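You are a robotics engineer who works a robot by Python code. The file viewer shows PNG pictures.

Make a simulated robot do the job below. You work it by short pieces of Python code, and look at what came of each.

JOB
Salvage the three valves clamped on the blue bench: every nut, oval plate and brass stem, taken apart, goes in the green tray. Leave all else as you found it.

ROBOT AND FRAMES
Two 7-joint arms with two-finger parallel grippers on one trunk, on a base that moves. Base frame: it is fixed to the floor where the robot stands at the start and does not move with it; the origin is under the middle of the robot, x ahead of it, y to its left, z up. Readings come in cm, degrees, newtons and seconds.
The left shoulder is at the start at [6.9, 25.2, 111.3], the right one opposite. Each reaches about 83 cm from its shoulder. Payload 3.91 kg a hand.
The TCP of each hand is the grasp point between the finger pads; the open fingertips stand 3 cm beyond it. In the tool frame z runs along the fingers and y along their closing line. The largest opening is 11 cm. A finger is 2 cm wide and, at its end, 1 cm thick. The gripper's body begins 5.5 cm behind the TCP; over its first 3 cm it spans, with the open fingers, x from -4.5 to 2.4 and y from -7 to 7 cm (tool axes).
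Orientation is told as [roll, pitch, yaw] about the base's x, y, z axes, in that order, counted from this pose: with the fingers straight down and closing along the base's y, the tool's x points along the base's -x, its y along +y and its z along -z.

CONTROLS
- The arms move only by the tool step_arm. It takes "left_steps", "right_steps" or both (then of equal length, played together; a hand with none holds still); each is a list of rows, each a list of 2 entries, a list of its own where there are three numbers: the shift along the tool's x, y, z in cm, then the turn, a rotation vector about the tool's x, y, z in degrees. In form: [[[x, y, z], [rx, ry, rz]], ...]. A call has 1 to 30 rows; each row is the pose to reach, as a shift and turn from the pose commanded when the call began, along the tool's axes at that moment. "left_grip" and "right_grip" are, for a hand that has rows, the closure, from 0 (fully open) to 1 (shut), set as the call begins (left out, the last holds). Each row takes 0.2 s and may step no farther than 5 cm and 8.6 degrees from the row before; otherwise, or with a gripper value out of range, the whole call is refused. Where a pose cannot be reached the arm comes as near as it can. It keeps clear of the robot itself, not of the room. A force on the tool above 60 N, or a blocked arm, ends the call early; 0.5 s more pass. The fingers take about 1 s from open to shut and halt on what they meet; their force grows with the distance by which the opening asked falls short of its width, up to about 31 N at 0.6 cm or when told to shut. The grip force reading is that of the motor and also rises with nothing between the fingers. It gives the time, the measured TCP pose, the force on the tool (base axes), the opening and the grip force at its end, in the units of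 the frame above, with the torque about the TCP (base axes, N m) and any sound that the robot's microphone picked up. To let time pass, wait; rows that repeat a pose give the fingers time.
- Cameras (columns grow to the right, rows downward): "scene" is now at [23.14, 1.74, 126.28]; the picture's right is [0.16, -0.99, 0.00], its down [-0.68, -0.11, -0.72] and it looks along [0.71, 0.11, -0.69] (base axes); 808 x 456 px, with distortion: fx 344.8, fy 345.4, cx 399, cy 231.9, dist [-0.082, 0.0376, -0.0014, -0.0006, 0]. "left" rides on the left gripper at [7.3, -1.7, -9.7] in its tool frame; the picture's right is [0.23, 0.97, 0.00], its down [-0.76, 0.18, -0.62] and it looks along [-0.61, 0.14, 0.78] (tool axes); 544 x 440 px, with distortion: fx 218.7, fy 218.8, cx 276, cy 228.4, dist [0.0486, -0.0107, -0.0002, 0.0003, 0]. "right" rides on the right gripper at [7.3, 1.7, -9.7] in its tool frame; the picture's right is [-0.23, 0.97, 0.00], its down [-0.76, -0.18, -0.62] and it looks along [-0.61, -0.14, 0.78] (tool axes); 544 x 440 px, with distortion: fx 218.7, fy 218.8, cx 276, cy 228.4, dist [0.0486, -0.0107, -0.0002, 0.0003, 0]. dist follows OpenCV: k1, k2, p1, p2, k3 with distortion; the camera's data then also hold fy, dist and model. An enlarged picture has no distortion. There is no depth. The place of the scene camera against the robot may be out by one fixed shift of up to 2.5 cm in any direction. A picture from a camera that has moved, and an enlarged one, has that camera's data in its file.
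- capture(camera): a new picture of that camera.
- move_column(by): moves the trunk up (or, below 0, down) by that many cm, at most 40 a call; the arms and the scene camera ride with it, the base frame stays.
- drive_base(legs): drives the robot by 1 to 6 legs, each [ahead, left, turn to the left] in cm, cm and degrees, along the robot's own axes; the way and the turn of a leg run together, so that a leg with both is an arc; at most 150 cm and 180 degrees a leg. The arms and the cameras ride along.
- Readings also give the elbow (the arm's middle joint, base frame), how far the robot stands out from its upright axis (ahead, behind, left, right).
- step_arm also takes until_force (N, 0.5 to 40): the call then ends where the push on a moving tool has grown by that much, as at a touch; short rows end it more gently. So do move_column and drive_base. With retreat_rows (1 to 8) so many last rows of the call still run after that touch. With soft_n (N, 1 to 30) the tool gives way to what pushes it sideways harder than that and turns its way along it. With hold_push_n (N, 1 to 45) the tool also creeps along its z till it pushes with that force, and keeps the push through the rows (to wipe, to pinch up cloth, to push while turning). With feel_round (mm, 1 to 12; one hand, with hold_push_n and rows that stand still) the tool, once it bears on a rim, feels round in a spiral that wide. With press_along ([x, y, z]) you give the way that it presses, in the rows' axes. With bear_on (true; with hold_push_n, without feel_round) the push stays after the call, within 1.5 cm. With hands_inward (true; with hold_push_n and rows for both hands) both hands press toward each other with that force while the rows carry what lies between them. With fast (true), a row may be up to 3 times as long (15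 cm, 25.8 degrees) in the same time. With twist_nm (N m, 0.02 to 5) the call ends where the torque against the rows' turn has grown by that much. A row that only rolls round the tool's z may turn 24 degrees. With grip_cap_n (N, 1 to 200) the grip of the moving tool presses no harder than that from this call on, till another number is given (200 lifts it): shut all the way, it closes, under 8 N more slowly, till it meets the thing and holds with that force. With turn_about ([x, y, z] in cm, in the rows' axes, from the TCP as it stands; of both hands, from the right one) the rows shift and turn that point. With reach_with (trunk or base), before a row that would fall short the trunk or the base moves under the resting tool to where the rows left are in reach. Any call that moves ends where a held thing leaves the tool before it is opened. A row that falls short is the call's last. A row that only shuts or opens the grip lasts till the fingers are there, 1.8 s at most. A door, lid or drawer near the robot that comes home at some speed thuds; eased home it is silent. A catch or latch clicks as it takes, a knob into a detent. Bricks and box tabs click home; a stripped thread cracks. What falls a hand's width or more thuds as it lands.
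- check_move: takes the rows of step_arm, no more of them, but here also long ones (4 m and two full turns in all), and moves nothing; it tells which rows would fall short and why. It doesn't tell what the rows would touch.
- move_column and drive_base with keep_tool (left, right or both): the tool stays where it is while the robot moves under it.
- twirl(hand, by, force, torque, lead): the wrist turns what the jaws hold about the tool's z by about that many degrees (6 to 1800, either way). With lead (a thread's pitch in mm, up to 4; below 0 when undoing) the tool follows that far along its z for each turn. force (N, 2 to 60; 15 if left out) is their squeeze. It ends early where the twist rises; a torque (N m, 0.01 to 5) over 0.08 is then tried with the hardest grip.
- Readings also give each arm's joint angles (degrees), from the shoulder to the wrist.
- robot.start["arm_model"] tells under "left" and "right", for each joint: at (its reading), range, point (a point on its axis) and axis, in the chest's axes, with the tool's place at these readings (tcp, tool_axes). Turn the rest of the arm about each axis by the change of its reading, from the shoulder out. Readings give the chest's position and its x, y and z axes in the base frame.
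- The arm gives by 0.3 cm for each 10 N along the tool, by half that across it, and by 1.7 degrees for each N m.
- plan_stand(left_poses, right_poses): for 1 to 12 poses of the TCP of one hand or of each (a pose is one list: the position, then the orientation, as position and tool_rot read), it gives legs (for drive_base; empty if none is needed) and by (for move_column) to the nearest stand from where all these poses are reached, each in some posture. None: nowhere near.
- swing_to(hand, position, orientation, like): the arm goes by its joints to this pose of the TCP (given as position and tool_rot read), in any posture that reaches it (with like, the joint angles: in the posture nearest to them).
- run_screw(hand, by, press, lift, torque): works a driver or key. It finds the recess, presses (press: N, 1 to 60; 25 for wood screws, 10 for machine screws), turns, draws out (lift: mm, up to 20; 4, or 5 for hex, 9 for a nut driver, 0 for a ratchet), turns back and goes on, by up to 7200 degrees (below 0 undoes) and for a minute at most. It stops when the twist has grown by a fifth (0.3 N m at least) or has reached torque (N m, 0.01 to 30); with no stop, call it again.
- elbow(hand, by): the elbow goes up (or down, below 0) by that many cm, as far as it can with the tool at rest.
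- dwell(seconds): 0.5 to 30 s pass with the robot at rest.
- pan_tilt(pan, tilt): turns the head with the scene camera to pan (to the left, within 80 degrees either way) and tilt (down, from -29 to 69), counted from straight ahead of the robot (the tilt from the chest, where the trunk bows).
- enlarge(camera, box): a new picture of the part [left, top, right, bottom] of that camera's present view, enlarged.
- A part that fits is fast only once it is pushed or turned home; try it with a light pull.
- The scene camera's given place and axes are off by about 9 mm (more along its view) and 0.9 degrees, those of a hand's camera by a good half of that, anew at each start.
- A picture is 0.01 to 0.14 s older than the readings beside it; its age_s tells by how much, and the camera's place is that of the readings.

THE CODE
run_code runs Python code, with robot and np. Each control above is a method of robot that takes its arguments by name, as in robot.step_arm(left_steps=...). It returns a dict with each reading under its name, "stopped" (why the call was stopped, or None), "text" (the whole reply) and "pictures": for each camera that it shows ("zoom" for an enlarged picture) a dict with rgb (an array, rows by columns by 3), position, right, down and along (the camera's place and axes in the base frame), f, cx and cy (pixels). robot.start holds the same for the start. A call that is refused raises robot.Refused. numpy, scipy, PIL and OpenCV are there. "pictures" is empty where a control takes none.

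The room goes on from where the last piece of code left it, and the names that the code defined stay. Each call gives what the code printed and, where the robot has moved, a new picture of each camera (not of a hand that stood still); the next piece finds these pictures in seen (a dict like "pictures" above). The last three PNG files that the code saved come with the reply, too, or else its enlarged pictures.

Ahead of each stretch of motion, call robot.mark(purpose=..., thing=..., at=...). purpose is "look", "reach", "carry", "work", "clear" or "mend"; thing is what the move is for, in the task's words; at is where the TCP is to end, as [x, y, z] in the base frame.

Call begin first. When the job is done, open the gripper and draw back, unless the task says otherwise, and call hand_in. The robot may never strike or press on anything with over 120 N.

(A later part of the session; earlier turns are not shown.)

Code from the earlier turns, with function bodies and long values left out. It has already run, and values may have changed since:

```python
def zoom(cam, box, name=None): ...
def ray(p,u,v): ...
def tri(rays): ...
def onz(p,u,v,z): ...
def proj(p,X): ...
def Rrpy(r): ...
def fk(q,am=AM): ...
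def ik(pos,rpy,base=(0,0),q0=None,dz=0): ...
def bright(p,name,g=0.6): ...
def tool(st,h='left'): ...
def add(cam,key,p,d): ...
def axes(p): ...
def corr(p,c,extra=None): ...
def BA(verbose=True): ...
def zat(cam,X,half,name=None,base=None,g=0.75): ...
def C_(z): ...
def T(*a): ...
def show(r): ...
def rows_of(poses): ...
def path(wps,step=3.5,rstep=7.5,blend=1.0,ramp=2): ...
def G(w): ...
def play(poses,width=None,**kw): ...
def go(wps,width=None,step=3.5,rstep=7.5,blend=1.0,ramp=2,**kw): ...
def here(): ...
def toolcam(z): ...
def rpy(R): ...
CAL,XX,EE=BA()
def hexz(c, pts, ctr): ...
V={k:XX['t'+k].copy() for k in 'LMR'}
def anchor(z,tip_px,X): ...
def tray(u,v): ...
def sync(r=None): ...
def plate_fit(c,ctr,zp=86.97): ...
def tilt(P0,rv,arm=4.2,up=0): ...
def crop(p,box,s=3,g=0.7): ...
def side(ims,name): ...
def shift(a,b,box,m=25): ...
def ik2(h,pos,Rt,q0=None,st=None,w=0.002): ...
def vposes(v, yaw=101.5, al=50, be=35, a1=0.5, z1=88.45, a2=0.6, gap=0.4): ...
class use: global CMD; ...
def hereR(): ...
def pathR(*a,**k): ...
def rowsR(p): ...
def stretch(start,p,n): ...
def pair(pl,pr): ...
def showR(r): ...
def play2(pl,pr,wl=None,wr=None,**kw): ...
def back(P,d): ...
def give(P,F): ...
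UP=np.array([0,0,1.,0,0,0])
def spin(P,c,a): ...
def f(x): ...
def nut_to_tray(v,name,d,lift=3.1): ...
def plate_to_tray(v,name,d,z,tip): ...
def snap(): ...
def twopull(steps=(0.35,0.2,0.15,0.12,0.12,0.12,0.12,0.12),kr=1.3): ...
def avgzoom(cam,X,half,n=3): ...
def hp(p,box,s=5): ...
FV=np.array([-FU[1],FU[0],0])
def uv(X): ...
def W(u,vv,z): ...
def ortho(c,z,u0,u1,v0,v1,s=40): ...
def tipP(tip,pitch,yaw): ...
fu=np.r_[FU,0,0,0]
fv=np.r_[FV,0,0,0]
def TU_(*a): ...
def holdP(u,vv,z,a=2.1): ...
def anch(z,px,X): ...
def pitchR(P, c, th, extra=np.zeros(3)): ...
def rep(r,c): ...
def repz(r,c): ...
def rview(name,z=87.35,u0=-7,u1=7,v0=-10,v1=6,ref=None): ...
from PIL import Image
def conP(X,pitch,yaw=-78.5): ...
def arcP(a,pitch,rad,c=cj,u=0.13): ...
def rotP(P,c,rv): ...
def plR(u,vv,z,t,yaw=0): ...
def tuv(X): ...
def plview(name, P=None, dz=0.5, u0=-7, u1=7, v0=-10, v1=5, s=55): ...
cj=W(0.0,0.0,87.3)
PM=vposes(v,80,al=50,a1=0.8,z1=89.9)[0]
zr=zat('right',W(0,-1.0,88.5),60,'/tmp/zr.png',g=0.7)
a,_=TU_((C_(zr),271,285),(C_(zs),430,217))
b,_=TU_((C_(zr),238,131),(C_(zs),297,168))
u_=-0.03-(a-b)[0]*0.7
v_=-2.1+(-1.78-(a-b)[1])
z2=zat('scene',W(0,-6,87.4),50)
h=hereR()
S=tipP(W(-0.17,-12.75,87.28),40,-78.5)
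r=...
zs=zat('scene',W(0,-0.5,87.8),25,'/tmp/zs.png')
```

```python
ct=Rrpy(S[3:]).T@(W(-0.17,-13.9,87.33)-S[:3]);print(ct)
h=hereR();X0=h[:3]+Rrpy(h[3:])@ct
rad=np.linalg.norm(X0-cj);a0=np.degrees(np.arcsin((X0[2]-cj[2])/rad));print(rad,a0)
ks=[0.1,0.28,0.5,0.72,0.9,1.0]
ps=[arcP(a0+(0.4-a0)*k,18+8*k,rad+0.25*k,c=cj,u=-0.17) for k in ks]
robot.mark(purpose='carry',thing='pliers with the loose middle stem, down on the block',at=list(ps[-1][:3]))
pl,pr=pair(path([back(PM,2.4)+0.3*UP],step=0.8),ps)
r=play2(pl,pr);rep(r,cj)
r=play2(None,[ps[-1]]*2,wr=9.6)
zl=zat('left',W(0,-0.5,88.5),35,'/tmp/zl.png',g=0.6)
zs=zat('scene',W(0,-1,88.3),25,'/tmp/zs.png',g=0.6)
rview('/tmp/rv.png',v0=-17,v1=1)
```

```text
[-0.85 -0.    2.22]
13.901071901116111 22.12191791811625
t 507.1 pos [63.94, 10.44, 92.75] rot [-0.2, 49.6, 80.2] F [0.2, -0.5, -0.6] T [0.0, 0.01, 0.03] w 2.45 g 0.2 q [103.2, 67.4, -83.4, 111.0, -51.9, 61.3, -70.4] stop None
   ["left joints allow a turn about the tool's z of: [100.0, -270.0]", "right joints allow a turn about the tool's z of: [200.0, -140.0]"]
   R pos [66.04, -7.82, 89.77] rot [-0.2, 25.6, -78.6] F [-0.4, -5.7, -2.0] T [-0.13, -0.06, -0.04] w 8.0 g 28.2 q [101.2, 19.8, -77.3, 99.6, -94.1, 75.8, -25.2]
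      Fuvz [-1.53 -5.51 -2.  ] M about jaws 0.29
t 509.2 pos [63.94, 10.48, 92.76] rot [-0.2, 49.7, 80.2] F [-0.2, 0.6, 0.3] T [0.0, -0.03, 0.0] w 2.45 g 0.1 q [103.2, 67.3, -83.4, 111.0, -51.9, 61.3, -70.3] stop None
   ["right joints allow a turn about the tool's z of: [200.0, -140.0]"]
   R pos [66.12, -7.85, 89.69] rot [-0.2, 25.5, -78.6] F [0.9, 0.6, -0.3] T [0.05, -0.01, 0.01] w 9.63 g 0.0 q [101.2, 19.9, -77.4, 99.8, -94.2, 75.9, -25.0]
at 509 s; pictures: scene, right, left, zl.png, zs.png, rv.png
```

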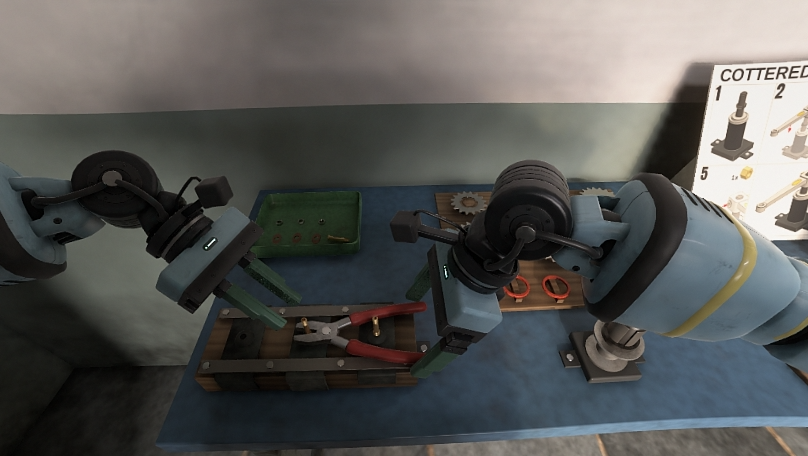

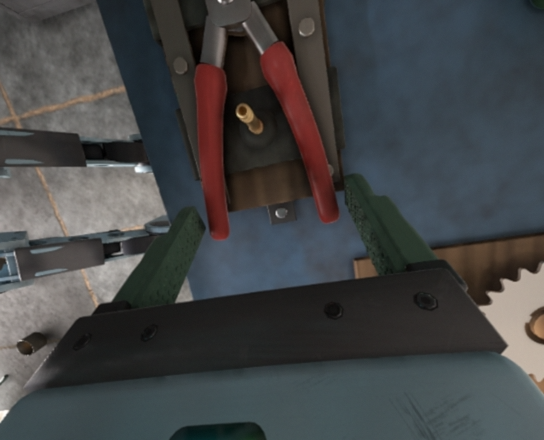

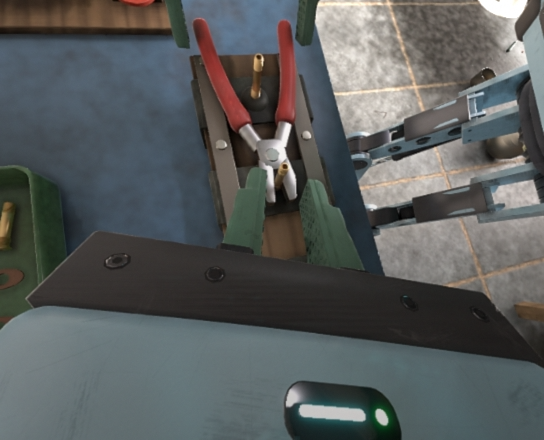

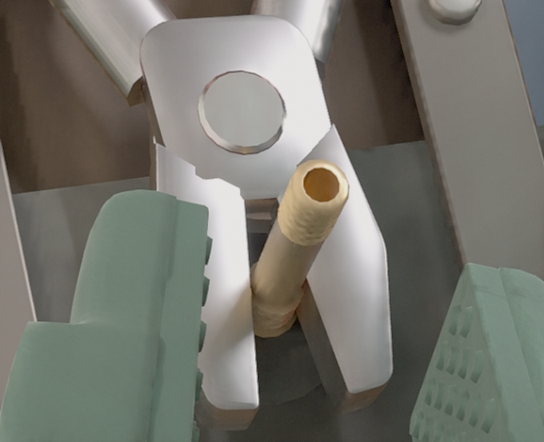

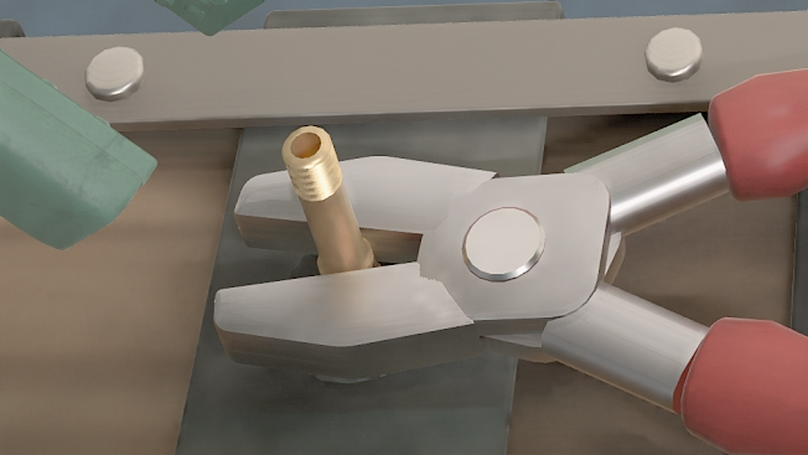

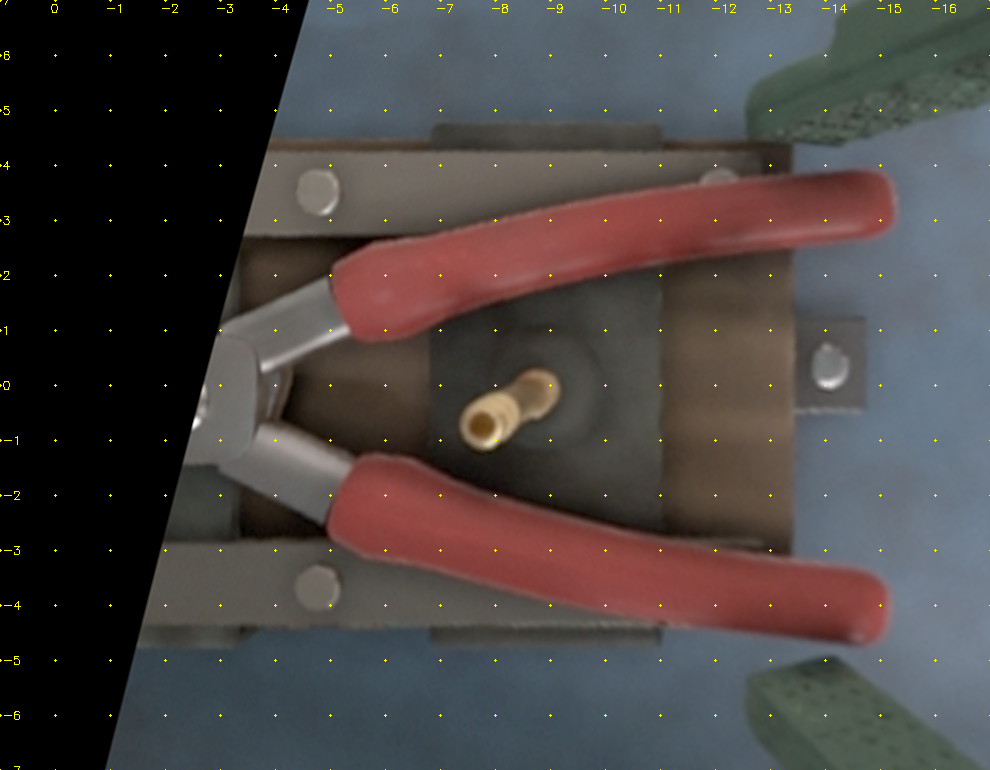

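```python
X,e=T((C_(zl),320,184),(C_(zs),305,145));print(uv(X),e)
pv,e=TU_((C_(zl),243,110),(C_(zs),503,242));print(pv,e)
PL=vposes(X+0.03*FV,80,al=50,a1=0.8,z1=X[2]-0.45)[0]
B=tipP(W(1.95,-5.6,87.1),13,-65)
h=hereR()
wps=[h+3.0*UP,tipP(W(0.8,-11,91.5),21,-74),tipP(W(1.95,-6.3,91.6),13,-65),B+3.6*UP,B+1.9*UP]
robot.mark(purpose='reach',thing='middle brass stem (right hand: pliers at the balance point)',at=list(PL[:3]))
pl,pr=pair(path([PL],step=0.6),pathR(wps,step=1.9,blend=0.8))
print(robot.check_move(left_steps=rows_of(pl),right_steps=rowsR(pr))['text'])
r=play2(pl,pr,wr=2.8)
r=play2([PL,PL],None,wl=0)
zr=zat('right',W(1.3,-5.5,87.6),70,'/tmp/zr.png',g=0.7)
zl=zat('left',W(1.3,-5.8,88.5),45,'/tmp/zl.png',g=0.7)
zs=zat('scene',W(0,-4,88.5),36,'/tmp/zs.png',g=0.6)
```

```text
[-0.06  0.01 90.49] [0.01 0.01]
[-0.11 -2.27 87.93] [0.02 0.02]
every row is in reach
t 511.1 pos [63.58, 8.91, 91.5] rot [-0.2, 49.7, 80.2] F [0.4, 0.0, 0.8] T [-0.02, 0.02, -0.01] w 2.45 g 0.0 q [101.9, 65.7, -84.0, 112.0, -53.9, 58.6, -69.1] stop stopped in row 8 (right hand): the held thing left the tool; the commanded pose is now the measured one
   ["left joints allow a turn about the tool's z of: [110.0, -270.0]", "right joints allow a turn about the tool's z of: [210.0, -130.0]", 'stopped in row 8 (right hand): the held thing left the tool; the commanded pose is now the measured one']
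   R pos [66.8, 0.1, 93.87] rot [-0.2, 13.5, -65.5] F [0.6, -0.3, 0.4] T [-0.02, 0.01, -0.03] w 2.78 g 0.0 q [111.5, -0.1, -80.1, 80.4, -90.8, 87.6, -34.7]
t 511.7 pos [63.74, 8.49, 91.22] rot [-0.2, 49.8, 79.7] F [0.6, 0.7, 2.5] T [-0.08, 0.02, -0.03] w 0.46 g 31.2 q [101.7, 65.0, -84.0, 111.5, -54.0, 58.6, -69.3] stop None
   ["left joints allow a turn about the tool's z of: [110.0, -270.0]"]
   R pos [66.76, 0.13, 93.88] rot [0.1, 13.6, -65.7] F [-0.2, -0.3, -0.1] T [0.05, 0.02, 0.01] w 2.78 g 0.1 q [111.4, 0.0, -80.1, 80.6, -90.9, 87.4, -34.6]
at 512 s; pictures: scene, right, left, zr.png, zl.png, zs.png
```

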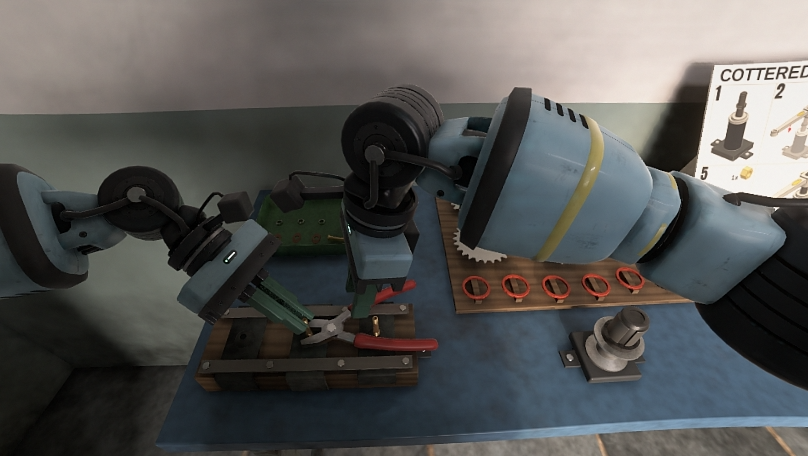

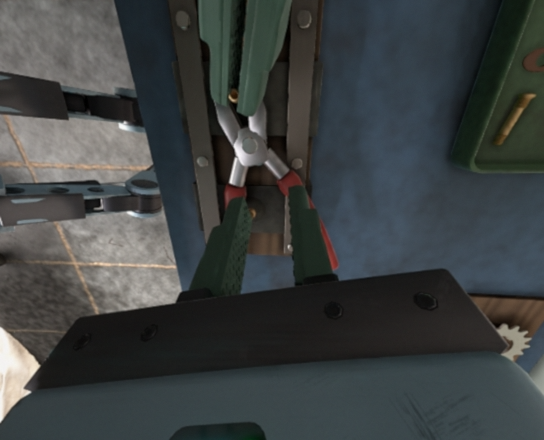

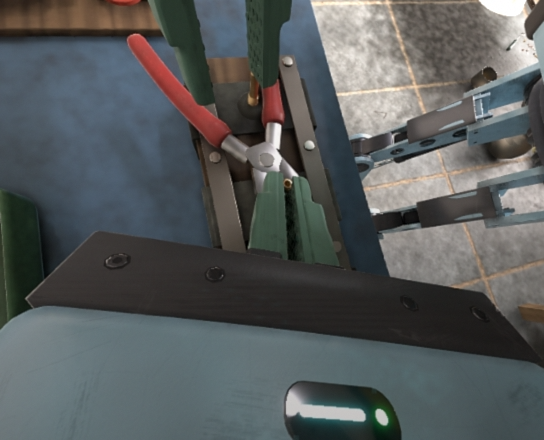

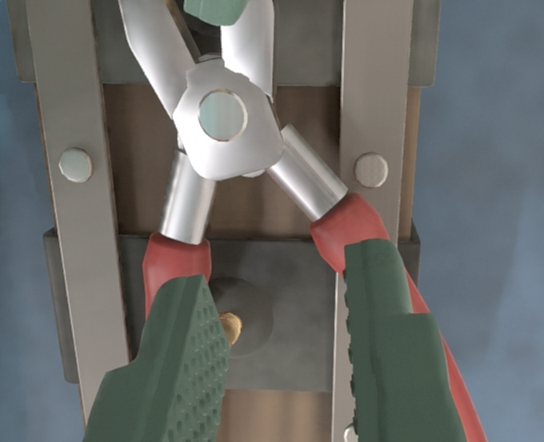

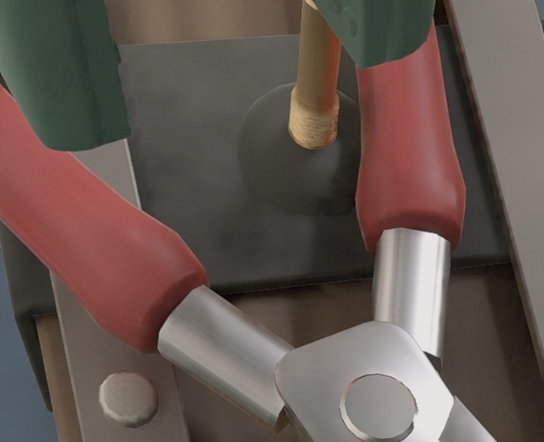

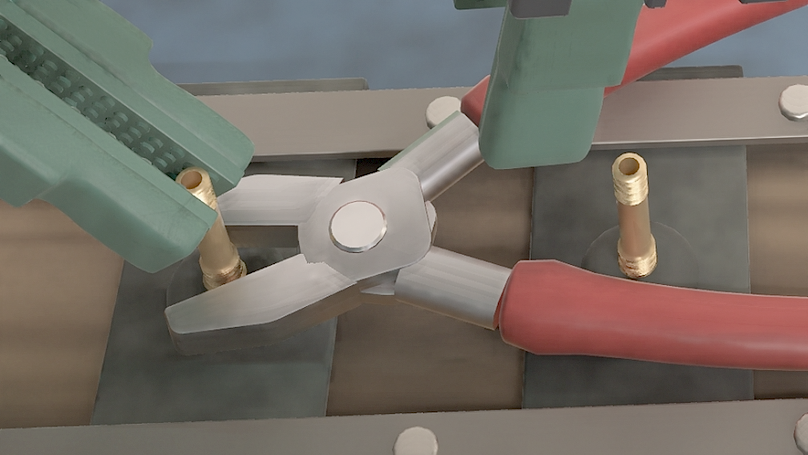

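```python
print('rivet',TU_((C_(zl),378,408),(C_(zs),357,224),(C_(zr),222,115)))
print('far sleeve front top',TU_((C_(zl),178,312),(C_(zr),330,206)),'near',TU_((C_(zl),415,230),(C_(zr),181,241)))
print('far bulge apex',TU_((C_(zl),183,240),(C_(zr),322,256)),'outer',TU_((C_(zl),112,335),(C_(zr),380,222)))
full=robot.capture(camera='left')['pictures']['left'];c=corr(full,CAL['left'])
Image.fromarray(ortho(c,87.3,-6,10,-17,3,45)).save('/tmp/lv.png')
z2=zat('scene',W(1,-7,87.4),55)
Image.fromarray(ortho(C_(z2),87.3,-6,10,-17,3,45)).save('/tmp/sv.png')
full=robot.capture(camera='right')['pictures']['right'];c=corr(full,CAL['right'])
Image.fromarray(ortho(c,87.3,-6,10,-17,3,45)).save('/tmp/rv.png')
```

```text
rivet (array([ 0.29, -2.96, 88.08]), array([0.06, 0.07, 0.11]))
far sleeve front top (array([ 2.77, -5.22, 87.32]), array([0.04, 0.04])) near (array([-1.1 , -6.17, 87.32]), array([0.04, 0.04]))
far bulge apex (array([ 2.52, -6.54, 87.13]), array([0.03, 0.03])) outer (array([ 3.96, -5.91, 85.81]), array([0.12, 0.12]))
at 512 s; pictures: lv.png, sv.png, rv.png
```

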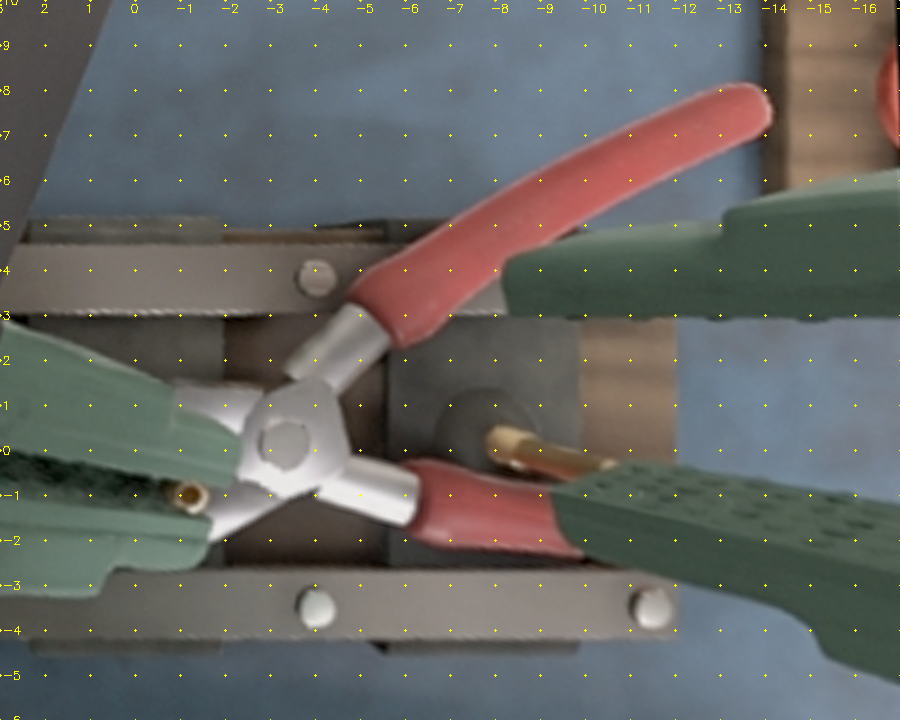

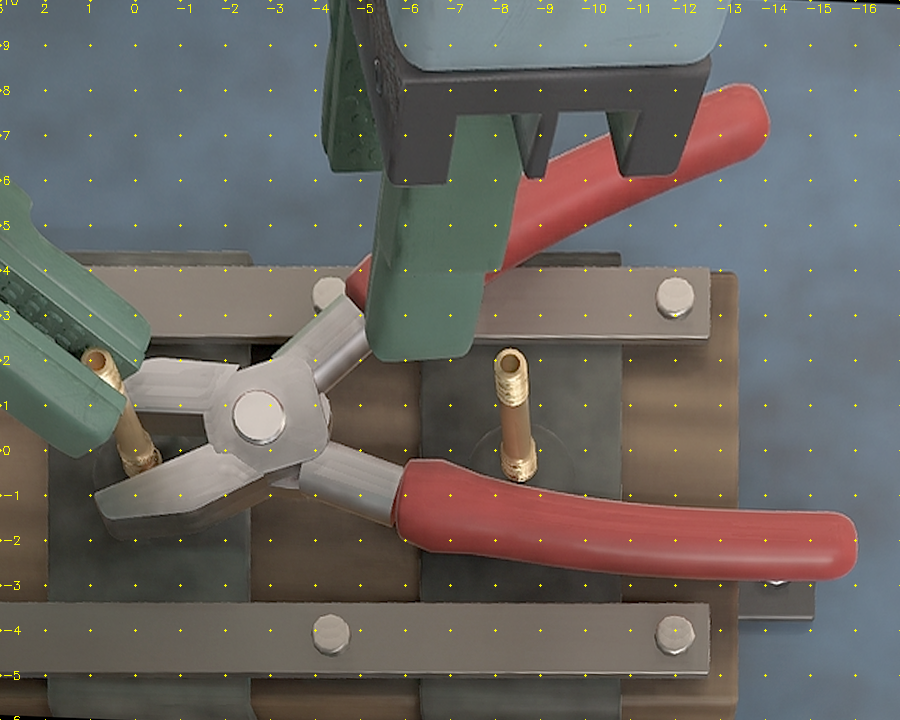

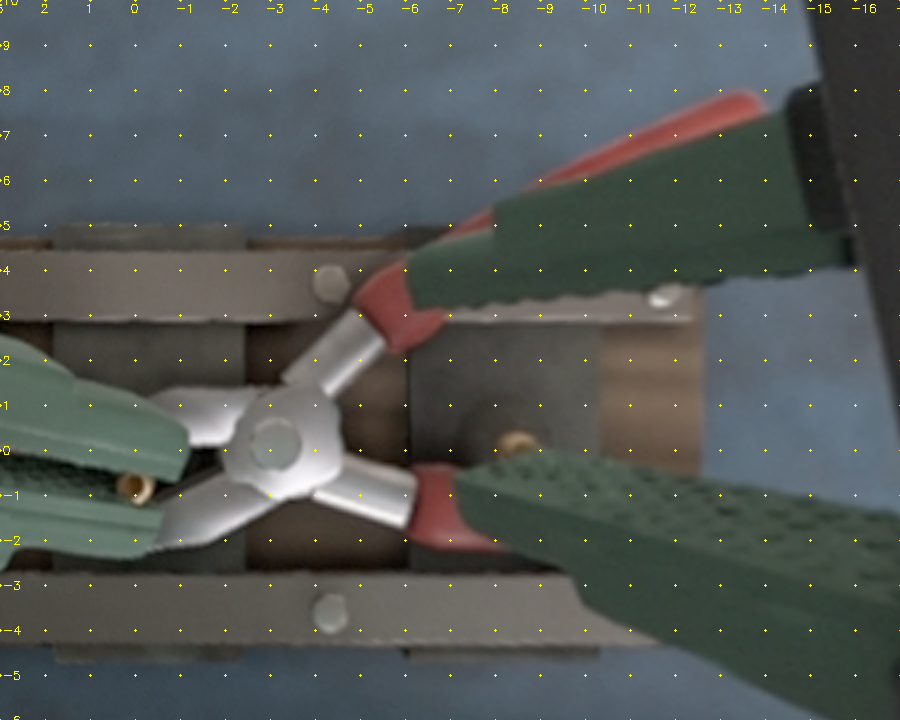

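```python
B=tipP(W(3.42,-5.82,87.1),20,-46.7)
robot.mark(purpose='mend',thing='pliers (far handle at the balance point)',at=list(B[:3]))
print(robot.check_move(right_steps=rowsR([B+2.8*UP,B]))['text'])
r=play2(None,pathR([B+3.0*UP,B],step=1.3,rstep=6,blend=0.7,ramp=1),until_force=5)
if not r['stopped']: r=play2(None,[B,B],wr=0)
zr=zat('right',W(0.8,-3.5,87.6),75,'/tmp/zr.png',g=0.7)
zl=zat('left',W(0.8,-4,87.8),55,'/tmp/zl.png',g=0.7)
zs=zat('scene',W(0,-3,88.5),36,'/tmp/zs.png',g=0.6)
```

```text
every row is in reach
t 514.3 pos [63.75, 8.5, 91.22] rot [-0.2, 49.8, 79.7] F [0.2, 1.1, 3.1] T [-0.05, 0.04, -0.01] w 0.46 g 30.9 q [101.6, 65.0, -84.0, 111.5, -54.0, 58.5, -69.4] stop None
   ["right joints allow a turn about the tool's z of: [230.0, -100.0]"]
   R pos [68.7, 0.67, 90.02] rot [0.3, 19.9, -46.8] F [0.1, -0.4, 0.3] T [0.02, 0.0, 0.01] w 2.78 g 0.0 q [106.6, -2.8, -79.5, 68.5, -87.4, 86.6, -63.3]
t 515.1 pos [63.74, 8.5, 91.22] rot [-0.3, 49.8, 79.7] F [0.1, -0.2, 2.0] T [-0.06, 0.02, 0.0] w 0.46 g 31.3 q [101.6, 65.0, -84.0, 111.5, -54.0, 58.5, -69.4] stop None
   ["right joints allow a turn about the tool's z of: [230.0, -100.0]"]
   R pos [68.66, 0.66, 90.01] rot [0.2, 19.9, -46.8] F [0.2, -0.5, 0.0] T [0.0, 0.03, -0.01] w 1.7 g 31.6 q [106.6, -2.8, -79.5, 68.5, -87.4, 86.7, -63.2]
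at 515 s; pictures: scene, right, zr.png, zl.png, zs.png
```

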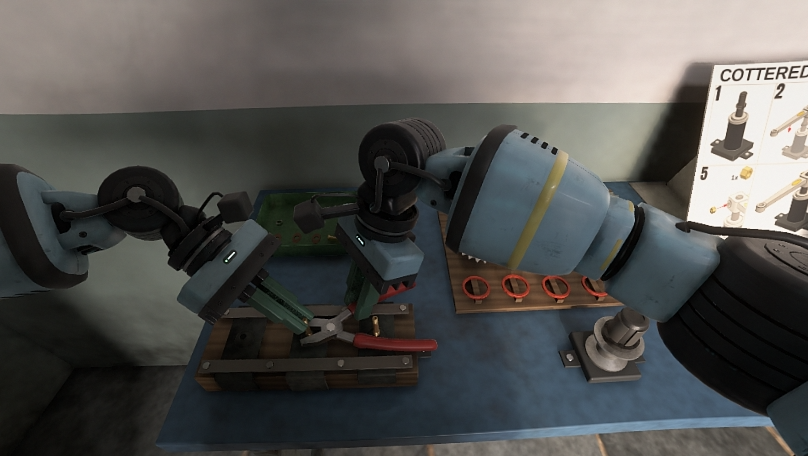

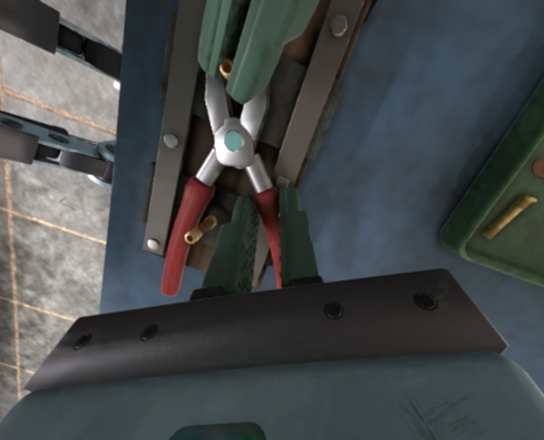

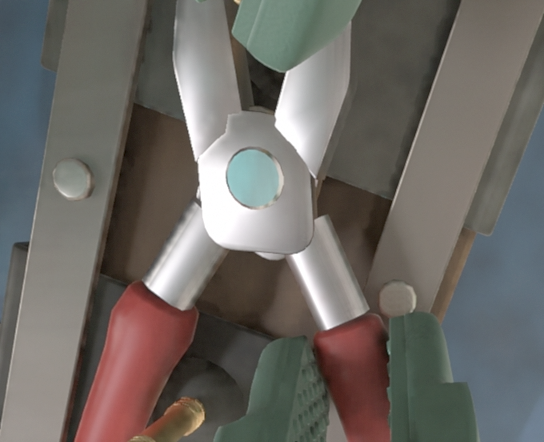

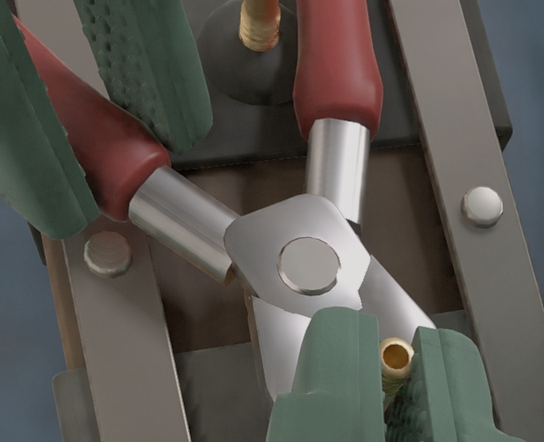

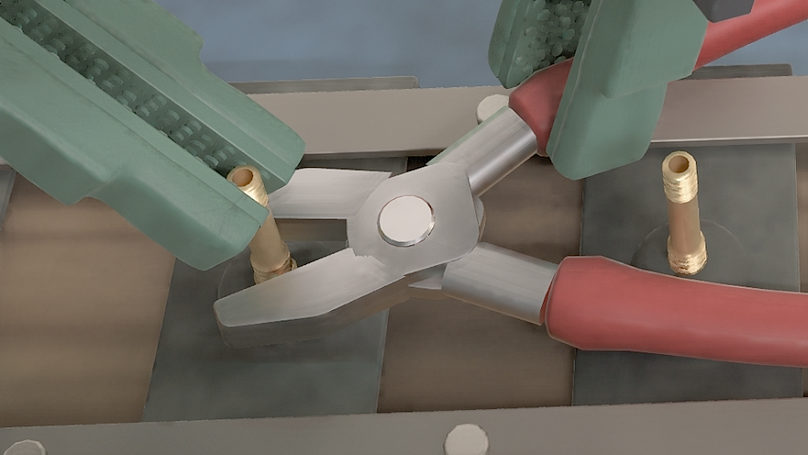

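```python
pv,e=TU_((C_(zl),308,264),(C_(zs),405,218),(C_(zr),254,178));print(pv,e)
print('sleeve fronts',TU_((C_(zl),146,188),(C_(zr),346,325)),TU_((C_(zl),339,121),(C_(zr),168,301)))
robot.mark(purpose='work',thing='draw the middle brass stem out of the rubber',at=list((PL+3*UP)[:3]))
r=play([PL+0.2*UP,PL+0.55*UP-0.1*fu,PL+1.0*UP-0.25*fu,PL+1.6*UP-0.3*fu,PL+2.3*UP-0.3*fu+0.3*fv,PL+2.9*UP-0.2*fu+0.8*fv],until_force=9)
zs=zat('scene',W(0,-1,89.5),36,'/tmp/zs.png',g=0.6)
zt=zat('right',np.r_[tray(-3.9,-5.5)[:2],83],45,'/tmp/zt.png',g=0.6)
full=robot.capture(camera='right')['pictures']['right'];c=corr(full,CAL['right'])
print('stem 1 in tray',tuv(onz(c,487,234,82.8)),tuv(onz(c,533,200,82.9)))
```

```text
[ 0.4  -2.85 88.1 ] [0.02 0.03 0.01]
sleeve fronts (array([ 2.93, -5.07, 87.45]), array([0.04, 0.04])) (array([-0.9 , -5.9 , 87.59]), array([0.06, 0.06]))
t 517.0 pos [63.41, 9.27, 94.13] rot [-0.2, 49.8, 79.6] F [0.0, -0.1, -0.3] T [0.0, 0.04, 0.0] w 0.46 g 30.7 q [103.8, 66.8, -81.9, 112.9, -52.6, 61.4, -67.2] stop None
   ["left joints allow a turn about the tool's z of: [110.0, -260.0]"]
stem 1 in tray [-4.3  -7.31] [-3.11 -3.88]
at 517 s; pictures: scene, left, zs.png, zt.png
```

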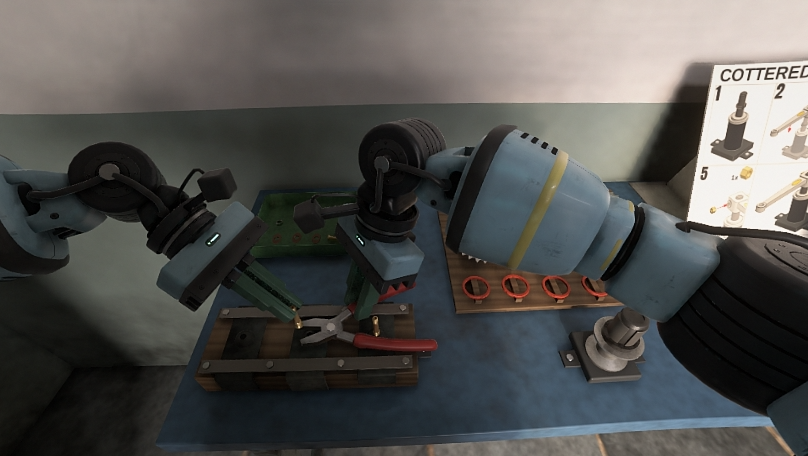

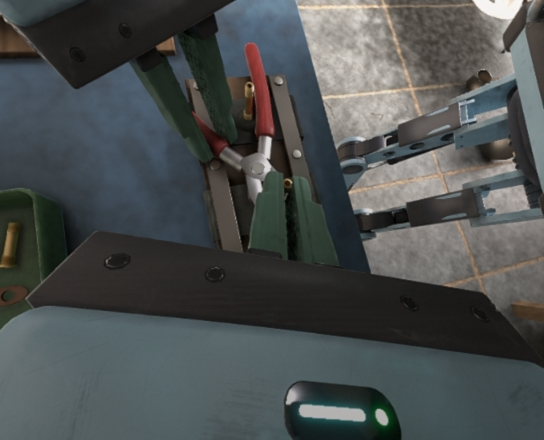

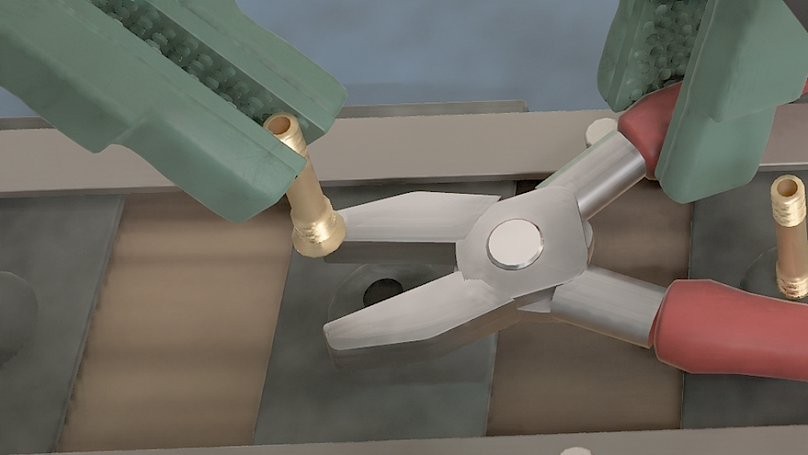

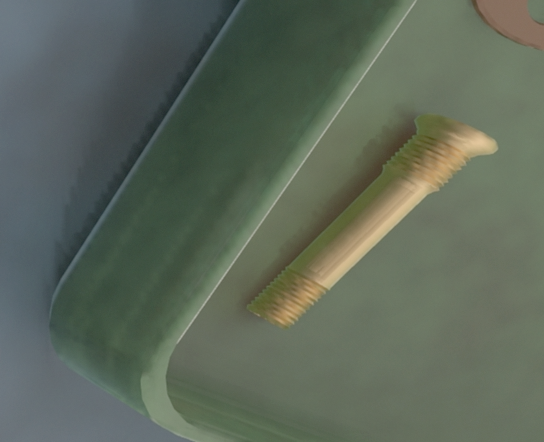

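```python
PV=W(0.4,-2.85,87.58)
HR=dict(P=rotP(B,PV,[0,0,-18.3]),piv=PV,t=-1.0)
D=tipP(np.r_[tray(-1.4,-6.75)[:2],83.5],-12,92)
wl=[tipP([69,11.5,93.5],32,84),D+8.5*UP+np.r_[-2.5,2.0,0,0,6,0],D+3*UP]
wr=[plR(0.4,-2.9,91.8,0,17),plR(0.1,-8,92.0,0,10),plR(0,-13.7,91.9,0,5),plR(0,-13.7,88.6,0,4)]
pl,pr=pair(path(wl,step=2.6,blend=3),pathR(wr,step=1.7,blend=0.8))
txt=robot.check_move(left_steps=rows_of(pl),right_steps=rowsR(pr))['text'];print(len(pl),txt)
if txt.startswith('every'):
    robot.mark(purpose='carry',thing='middle brass stem to the green tray (pliers to the right valve)',at=list(D[:3]))
    r=play2(pl,pr)
    zr=zat('right',W(0,-10,88.5),65,'/tmp/zr.png',g=0.7)
    zs=zat('scene',W(0,-12,88.5),45,'/tmp/zs.png',g=0.6)
```

```text
14 every row is in reach
t 520.1 pos [87.43, 8.21, 89.41] rot [0.0, -11.7, 92.0] F [-0.1, 0.6, -0.8] T [-0.02, 0.0, 0.0] w 0.46 g 31.3 q [119.1, 12.2, -100.6, 45.2, -91.8, 89.7, -54.8] stop None
   ["left joints allow a turn about the tool's z of: [110.0, -220.0]", "right joints allow a turn about the tool's z of: [220.0, -120.0]"]
   R pos [69.56, -10.99, 91.09] rot [-0.2, 19.0, -60.9] F [0.0, 0.0, -2.4] T [0.03, -0.1, 0.0] w 1.7 g 31.3 q [105.5, 18.1, -76.9, 89.4, -88.1, 86.4, -49.4]
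at 520 s; pictures: scene, right, left, zr.png, zs.png
```

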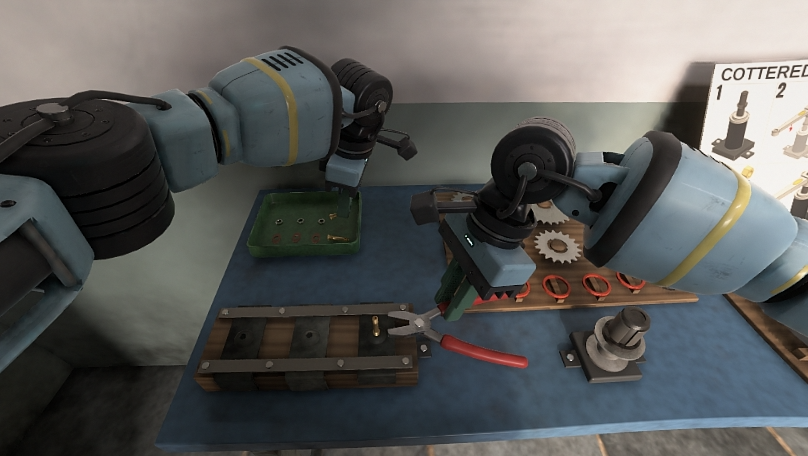

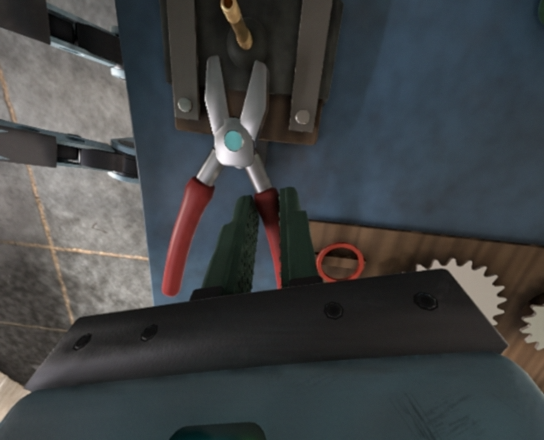

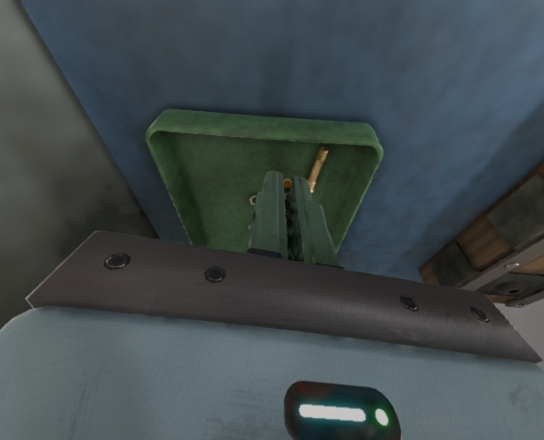

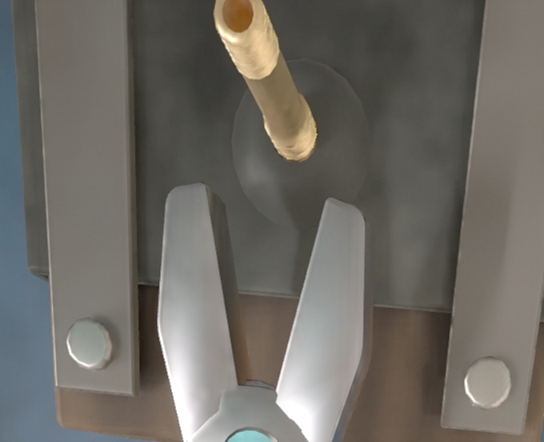

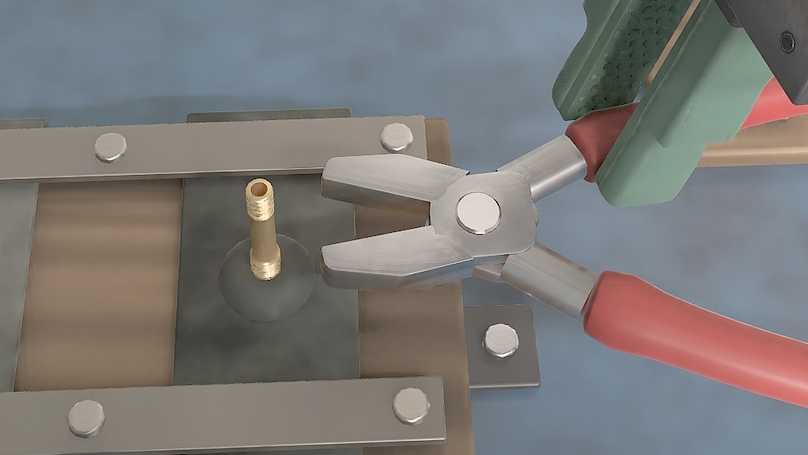

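```python
n1,_=TU_((C_(zr),204,185),(C_(zs),322,248));n2,_=TU_((C_(zr),328,199),(C_(zs),322,177));st,_=TU_((C_(zr),238,10),(C_(zs),259,188))
full=seen['right'];c=corr(full,CAL['right']);pv,_=TU_((c,234.3,141),(C_(zs),478,212))
print(n1,n2,st,pv)
u_=0-(pv[0]-st[0])-0.03;v_=-13.7+(st[1]-1.8-pv[1]);print(u_,v_)
v=V['R'];cj=W(0,-8.52,87.3)
if abs(u_)<0.4 and abs(v_+10.3)<0.4:
    pl,pr=pair(path([D],step=0.7),pathR([plR(u_,v_-0.1,87.9,0,2.5)],step=0.8))
    r=play2(pl,pr)
    robot.mark(purpose='clear',thing='middle brass stem in the green tray',at=list((D+7*UP)[:3]))
    r=play2([D,D],None,wl=1.6)
    r=go([back(D,3)+1*UP,D+7*UP+np.r_[-2.5,1.5,0,0,8,0]],step=2.5)
    zr=zat('right',W(0,-9.5,88.3),60,'/tmp/zr.png',g=0.7)
    zs=zat('scene',W(0,-10,88.3),30,'/tmp/zs.png',g=0.6)
    zl=zat('left',np.r_[tray(-2,-5)[:2],83],70,'/tmp/zl.png',g=0.7)
```

```text
[ -0.89 -10.07  88.96] [  1.02 -10.13  89.07] [-0.03 -8.6  90.3 ] [ -0.02 -13.91  88.95]
-0.03922012125451797 -10.18728695982952
t 522.0 pos [87.34, 7.97, 86.62] rot [-0.2, -12.1, 91.9] F [0.5, -2.5, 7.3] T [0.12, 0.0, 0.0] w 0.46 g 30.5 q [116.5, 11.3, -101.3, 43.9, -92.9, 87.3, -54.6] stop None
   ["left joints allow a turn about the tool's z of: [110.0, -220.0]", "right joints allow a turn about the tool's z of: [210.0, -120.0]"]
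   R pos [68.66, -7.82, 90.38] rot [-0.3, 19.1, -62.5] F [0.8, -0.6, -1.5] T [0.01, -0.05, -0.05] w 1.7 g 31.1 q [105.1, 13.6, -77.8, 87.6, -89.6, 85.0, -45.5]
t 523.1 pos [87.35, 8.01, 86.6] rot [-0.2, -12.1, 91.9] F [-0.6, -0.5, -0.4] T [0.04, -0.04, 0.01] w 1.59 g 0.0 q [116.6, 11.4, -101.3, 44.1, -93.0, 87.3, -54.5] stop None
   ["left joints allow a turn about the tool's z of: [110.0, -220.0]"]
   R pos [68.68, -7.81, 90.34] rot [-0.2, 19.1, -62.6] F [-0.4, -0.1, -2.0] T [0.04, -0.06, 0.02] w 1.7 g 31.0 q [105.1, 13.7, -77.8, 87.7, -89.7, 85.0, -45.5]
t 524.9 pos [85.09, 9.46, 93.42] rot [-0.2, -3.8, 91.9] F [-0.3, 0.5, 0.4] T [0.04, -0.02, -0.01] w 1.59 g 0.1 q [122.2, 23.4, -96.0, 61.0, -88.0, 90.0, -50.6] stop None
   ["left joints allow a turn about the tool's z of: [120.0, -220.0]"]
at 525 s; pictures: scene, right, left, zr.png, zs.png, zl.png
```

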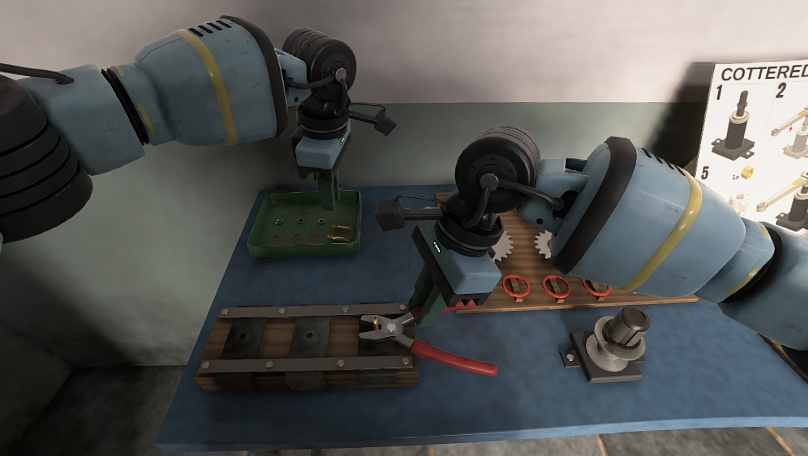

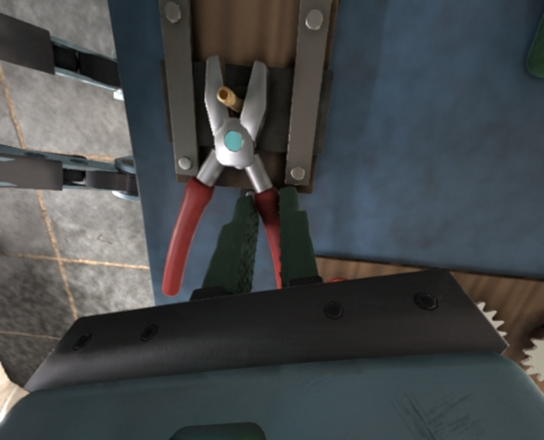

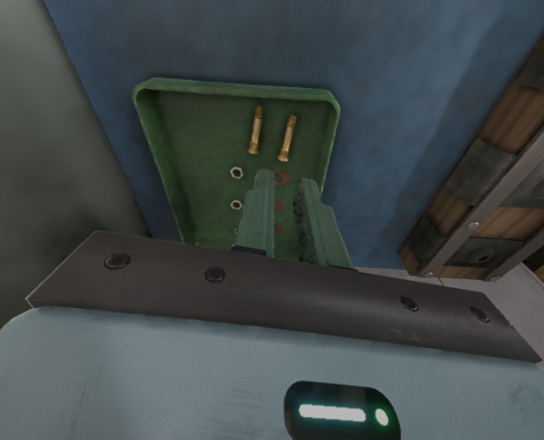

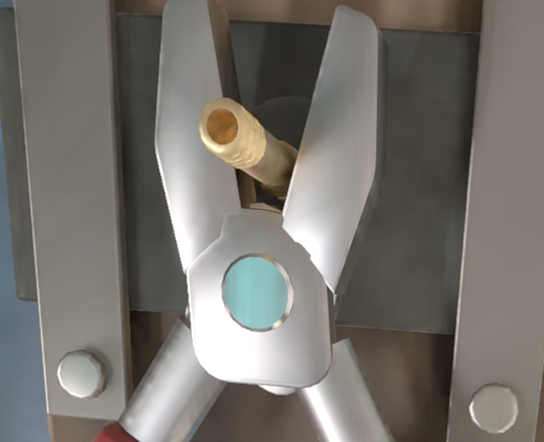

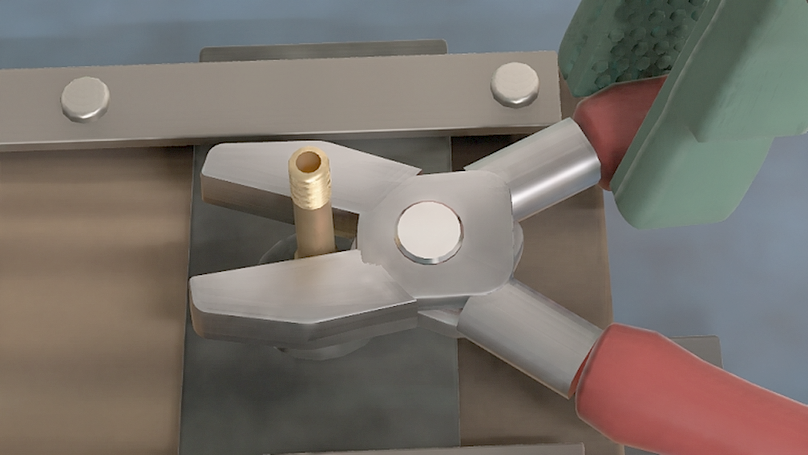

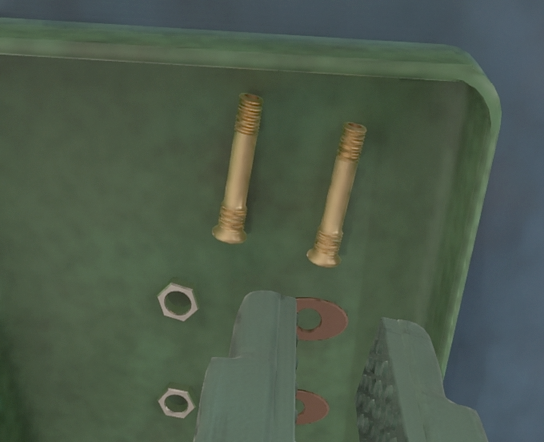

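```python
pv,_=TU_((C_(zr),257,291),(C_(zs),429,231));st,_=TU_((C_(zr),222,127),(C_(zs),308,163));print(pv,st,pv-st)
u2=u_-0.7*(pv-st)[0];v2=v_-0.1+(-1.76-(pv-st)[1]);z2_=87.9-(pv[2]-87.92);print(u2,v2,z2_)
PR=plR(u2,v2,z2_,0,2.0)
def cornerP(X,pitch,yaw): return np.r_[X-Rrpy([0,pitch,yaw])@[-1,0,3],0,pitch,yaw]
J=cornerP(W(0,-8.5,86.72),54,101.5)
wl=[np.r_[74,7,95.5,0,30,97],J+4.0*UP+2.5*fv,J+1.7*UP+0.6*fv]
pl,pr=pair(path(wl,step=2.8,blend=3),pathR([PR],step=0.2))
print(len(pl),robot.check_move(left_steps=rows_of(pl+[J]),right_steps=rowsR(pr+[PR]))['text'])
S=tipP(W(0,-21.35,87.2),40,-78.5)
print(robot.check_move(left_steps=rows_of(wl+[J]*5),right_steps=rowsR([PR]*4+[PR+2.2*UP,S+2*UP,S,pitchR(S,cj,22)]))['text'])
sc=corr(seen['scene'],CAL['scene'])
for nm,px,z in [('pulley base L',(562,358),82.3),('pulley base',(590,380),82.3),('pulley top',(633,317),90),('board corner',(456,311),82.3)]: print(nm,uv(onz(sc,*px,z)))
```

```text
[ -0.18 -10.48  88.4 ] [-0.1  -8.62 90.37] [-0.08 -1.86 -1.97]
0.019397294959187045 -10.183912372580613 87.42203773199122
12 every row is in reach
every row is in reach
pulley base L [ -2.46 -33.29  82.3 ]
pulley base [ -5.67 -35.84  82.3 ]
pulley top [ -1.43 -40.17  90.  ]
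board corner [  5.79 -20.08  82.3 ]
at 525 s; pictures: scene
```

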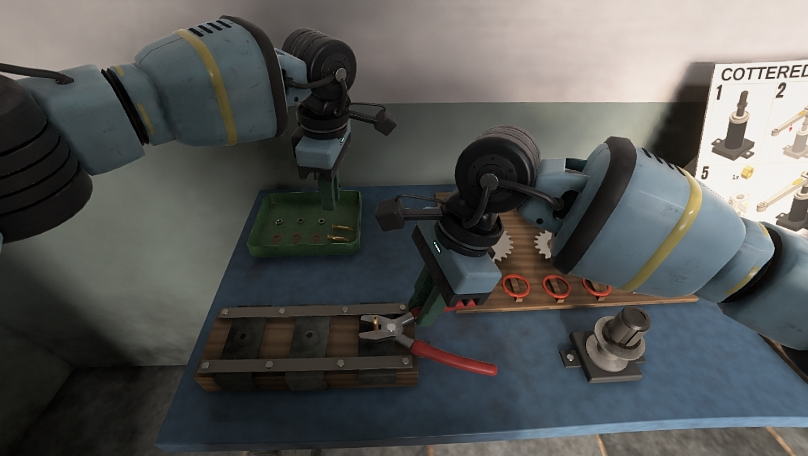

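```python
robot.mark(purpose='reach',thing='pliers jaws (steady them on the right stem)',at=list(J[:3]))
r=play2(pl,pr,wl=4.8)
zr=zat('right',W(0,-8.5,88.3),70,'/tmp/zr.png',g=0.7)
zs=zat('scene',W(0,-8.5,88.3),32,'/tmp/zs.png',g=0.6)
zl=zat('left',W(0,-9,88),75,'/tmp/zl.png',g=0.7)
```

```text
t 527.7 pos [64.67, 0.48, 90.99] rot [0.0, 54.1, 101.4] F [1.1, 0.3, 0.2] T [0.02, 0.02, 0.02] w 4.77 g 0.1 q [96.6, 60.1, -82.4, 123.1, -83.1, 35.3, -27.8] stop None
   ["left joints allow a turn about the tool's z of: [140.0, -290.0]", "right joints allow a turn about the tool's z of: [210.0, -120.0]"]
   R pos [68.52, -7.69, 89.88] rot [-0.2, 19.2, -62.9] F [-0.4, 0.6, -3.0] T [0.03, -0.03, 0.02] w 1.7 g 31.3 q [104.6, 13.7, -78.1, 87.8, -90.3, 84.3, -45.0]
at 528 s; pictures: scene, right, left, zr.png, zs.png, zl.png
```

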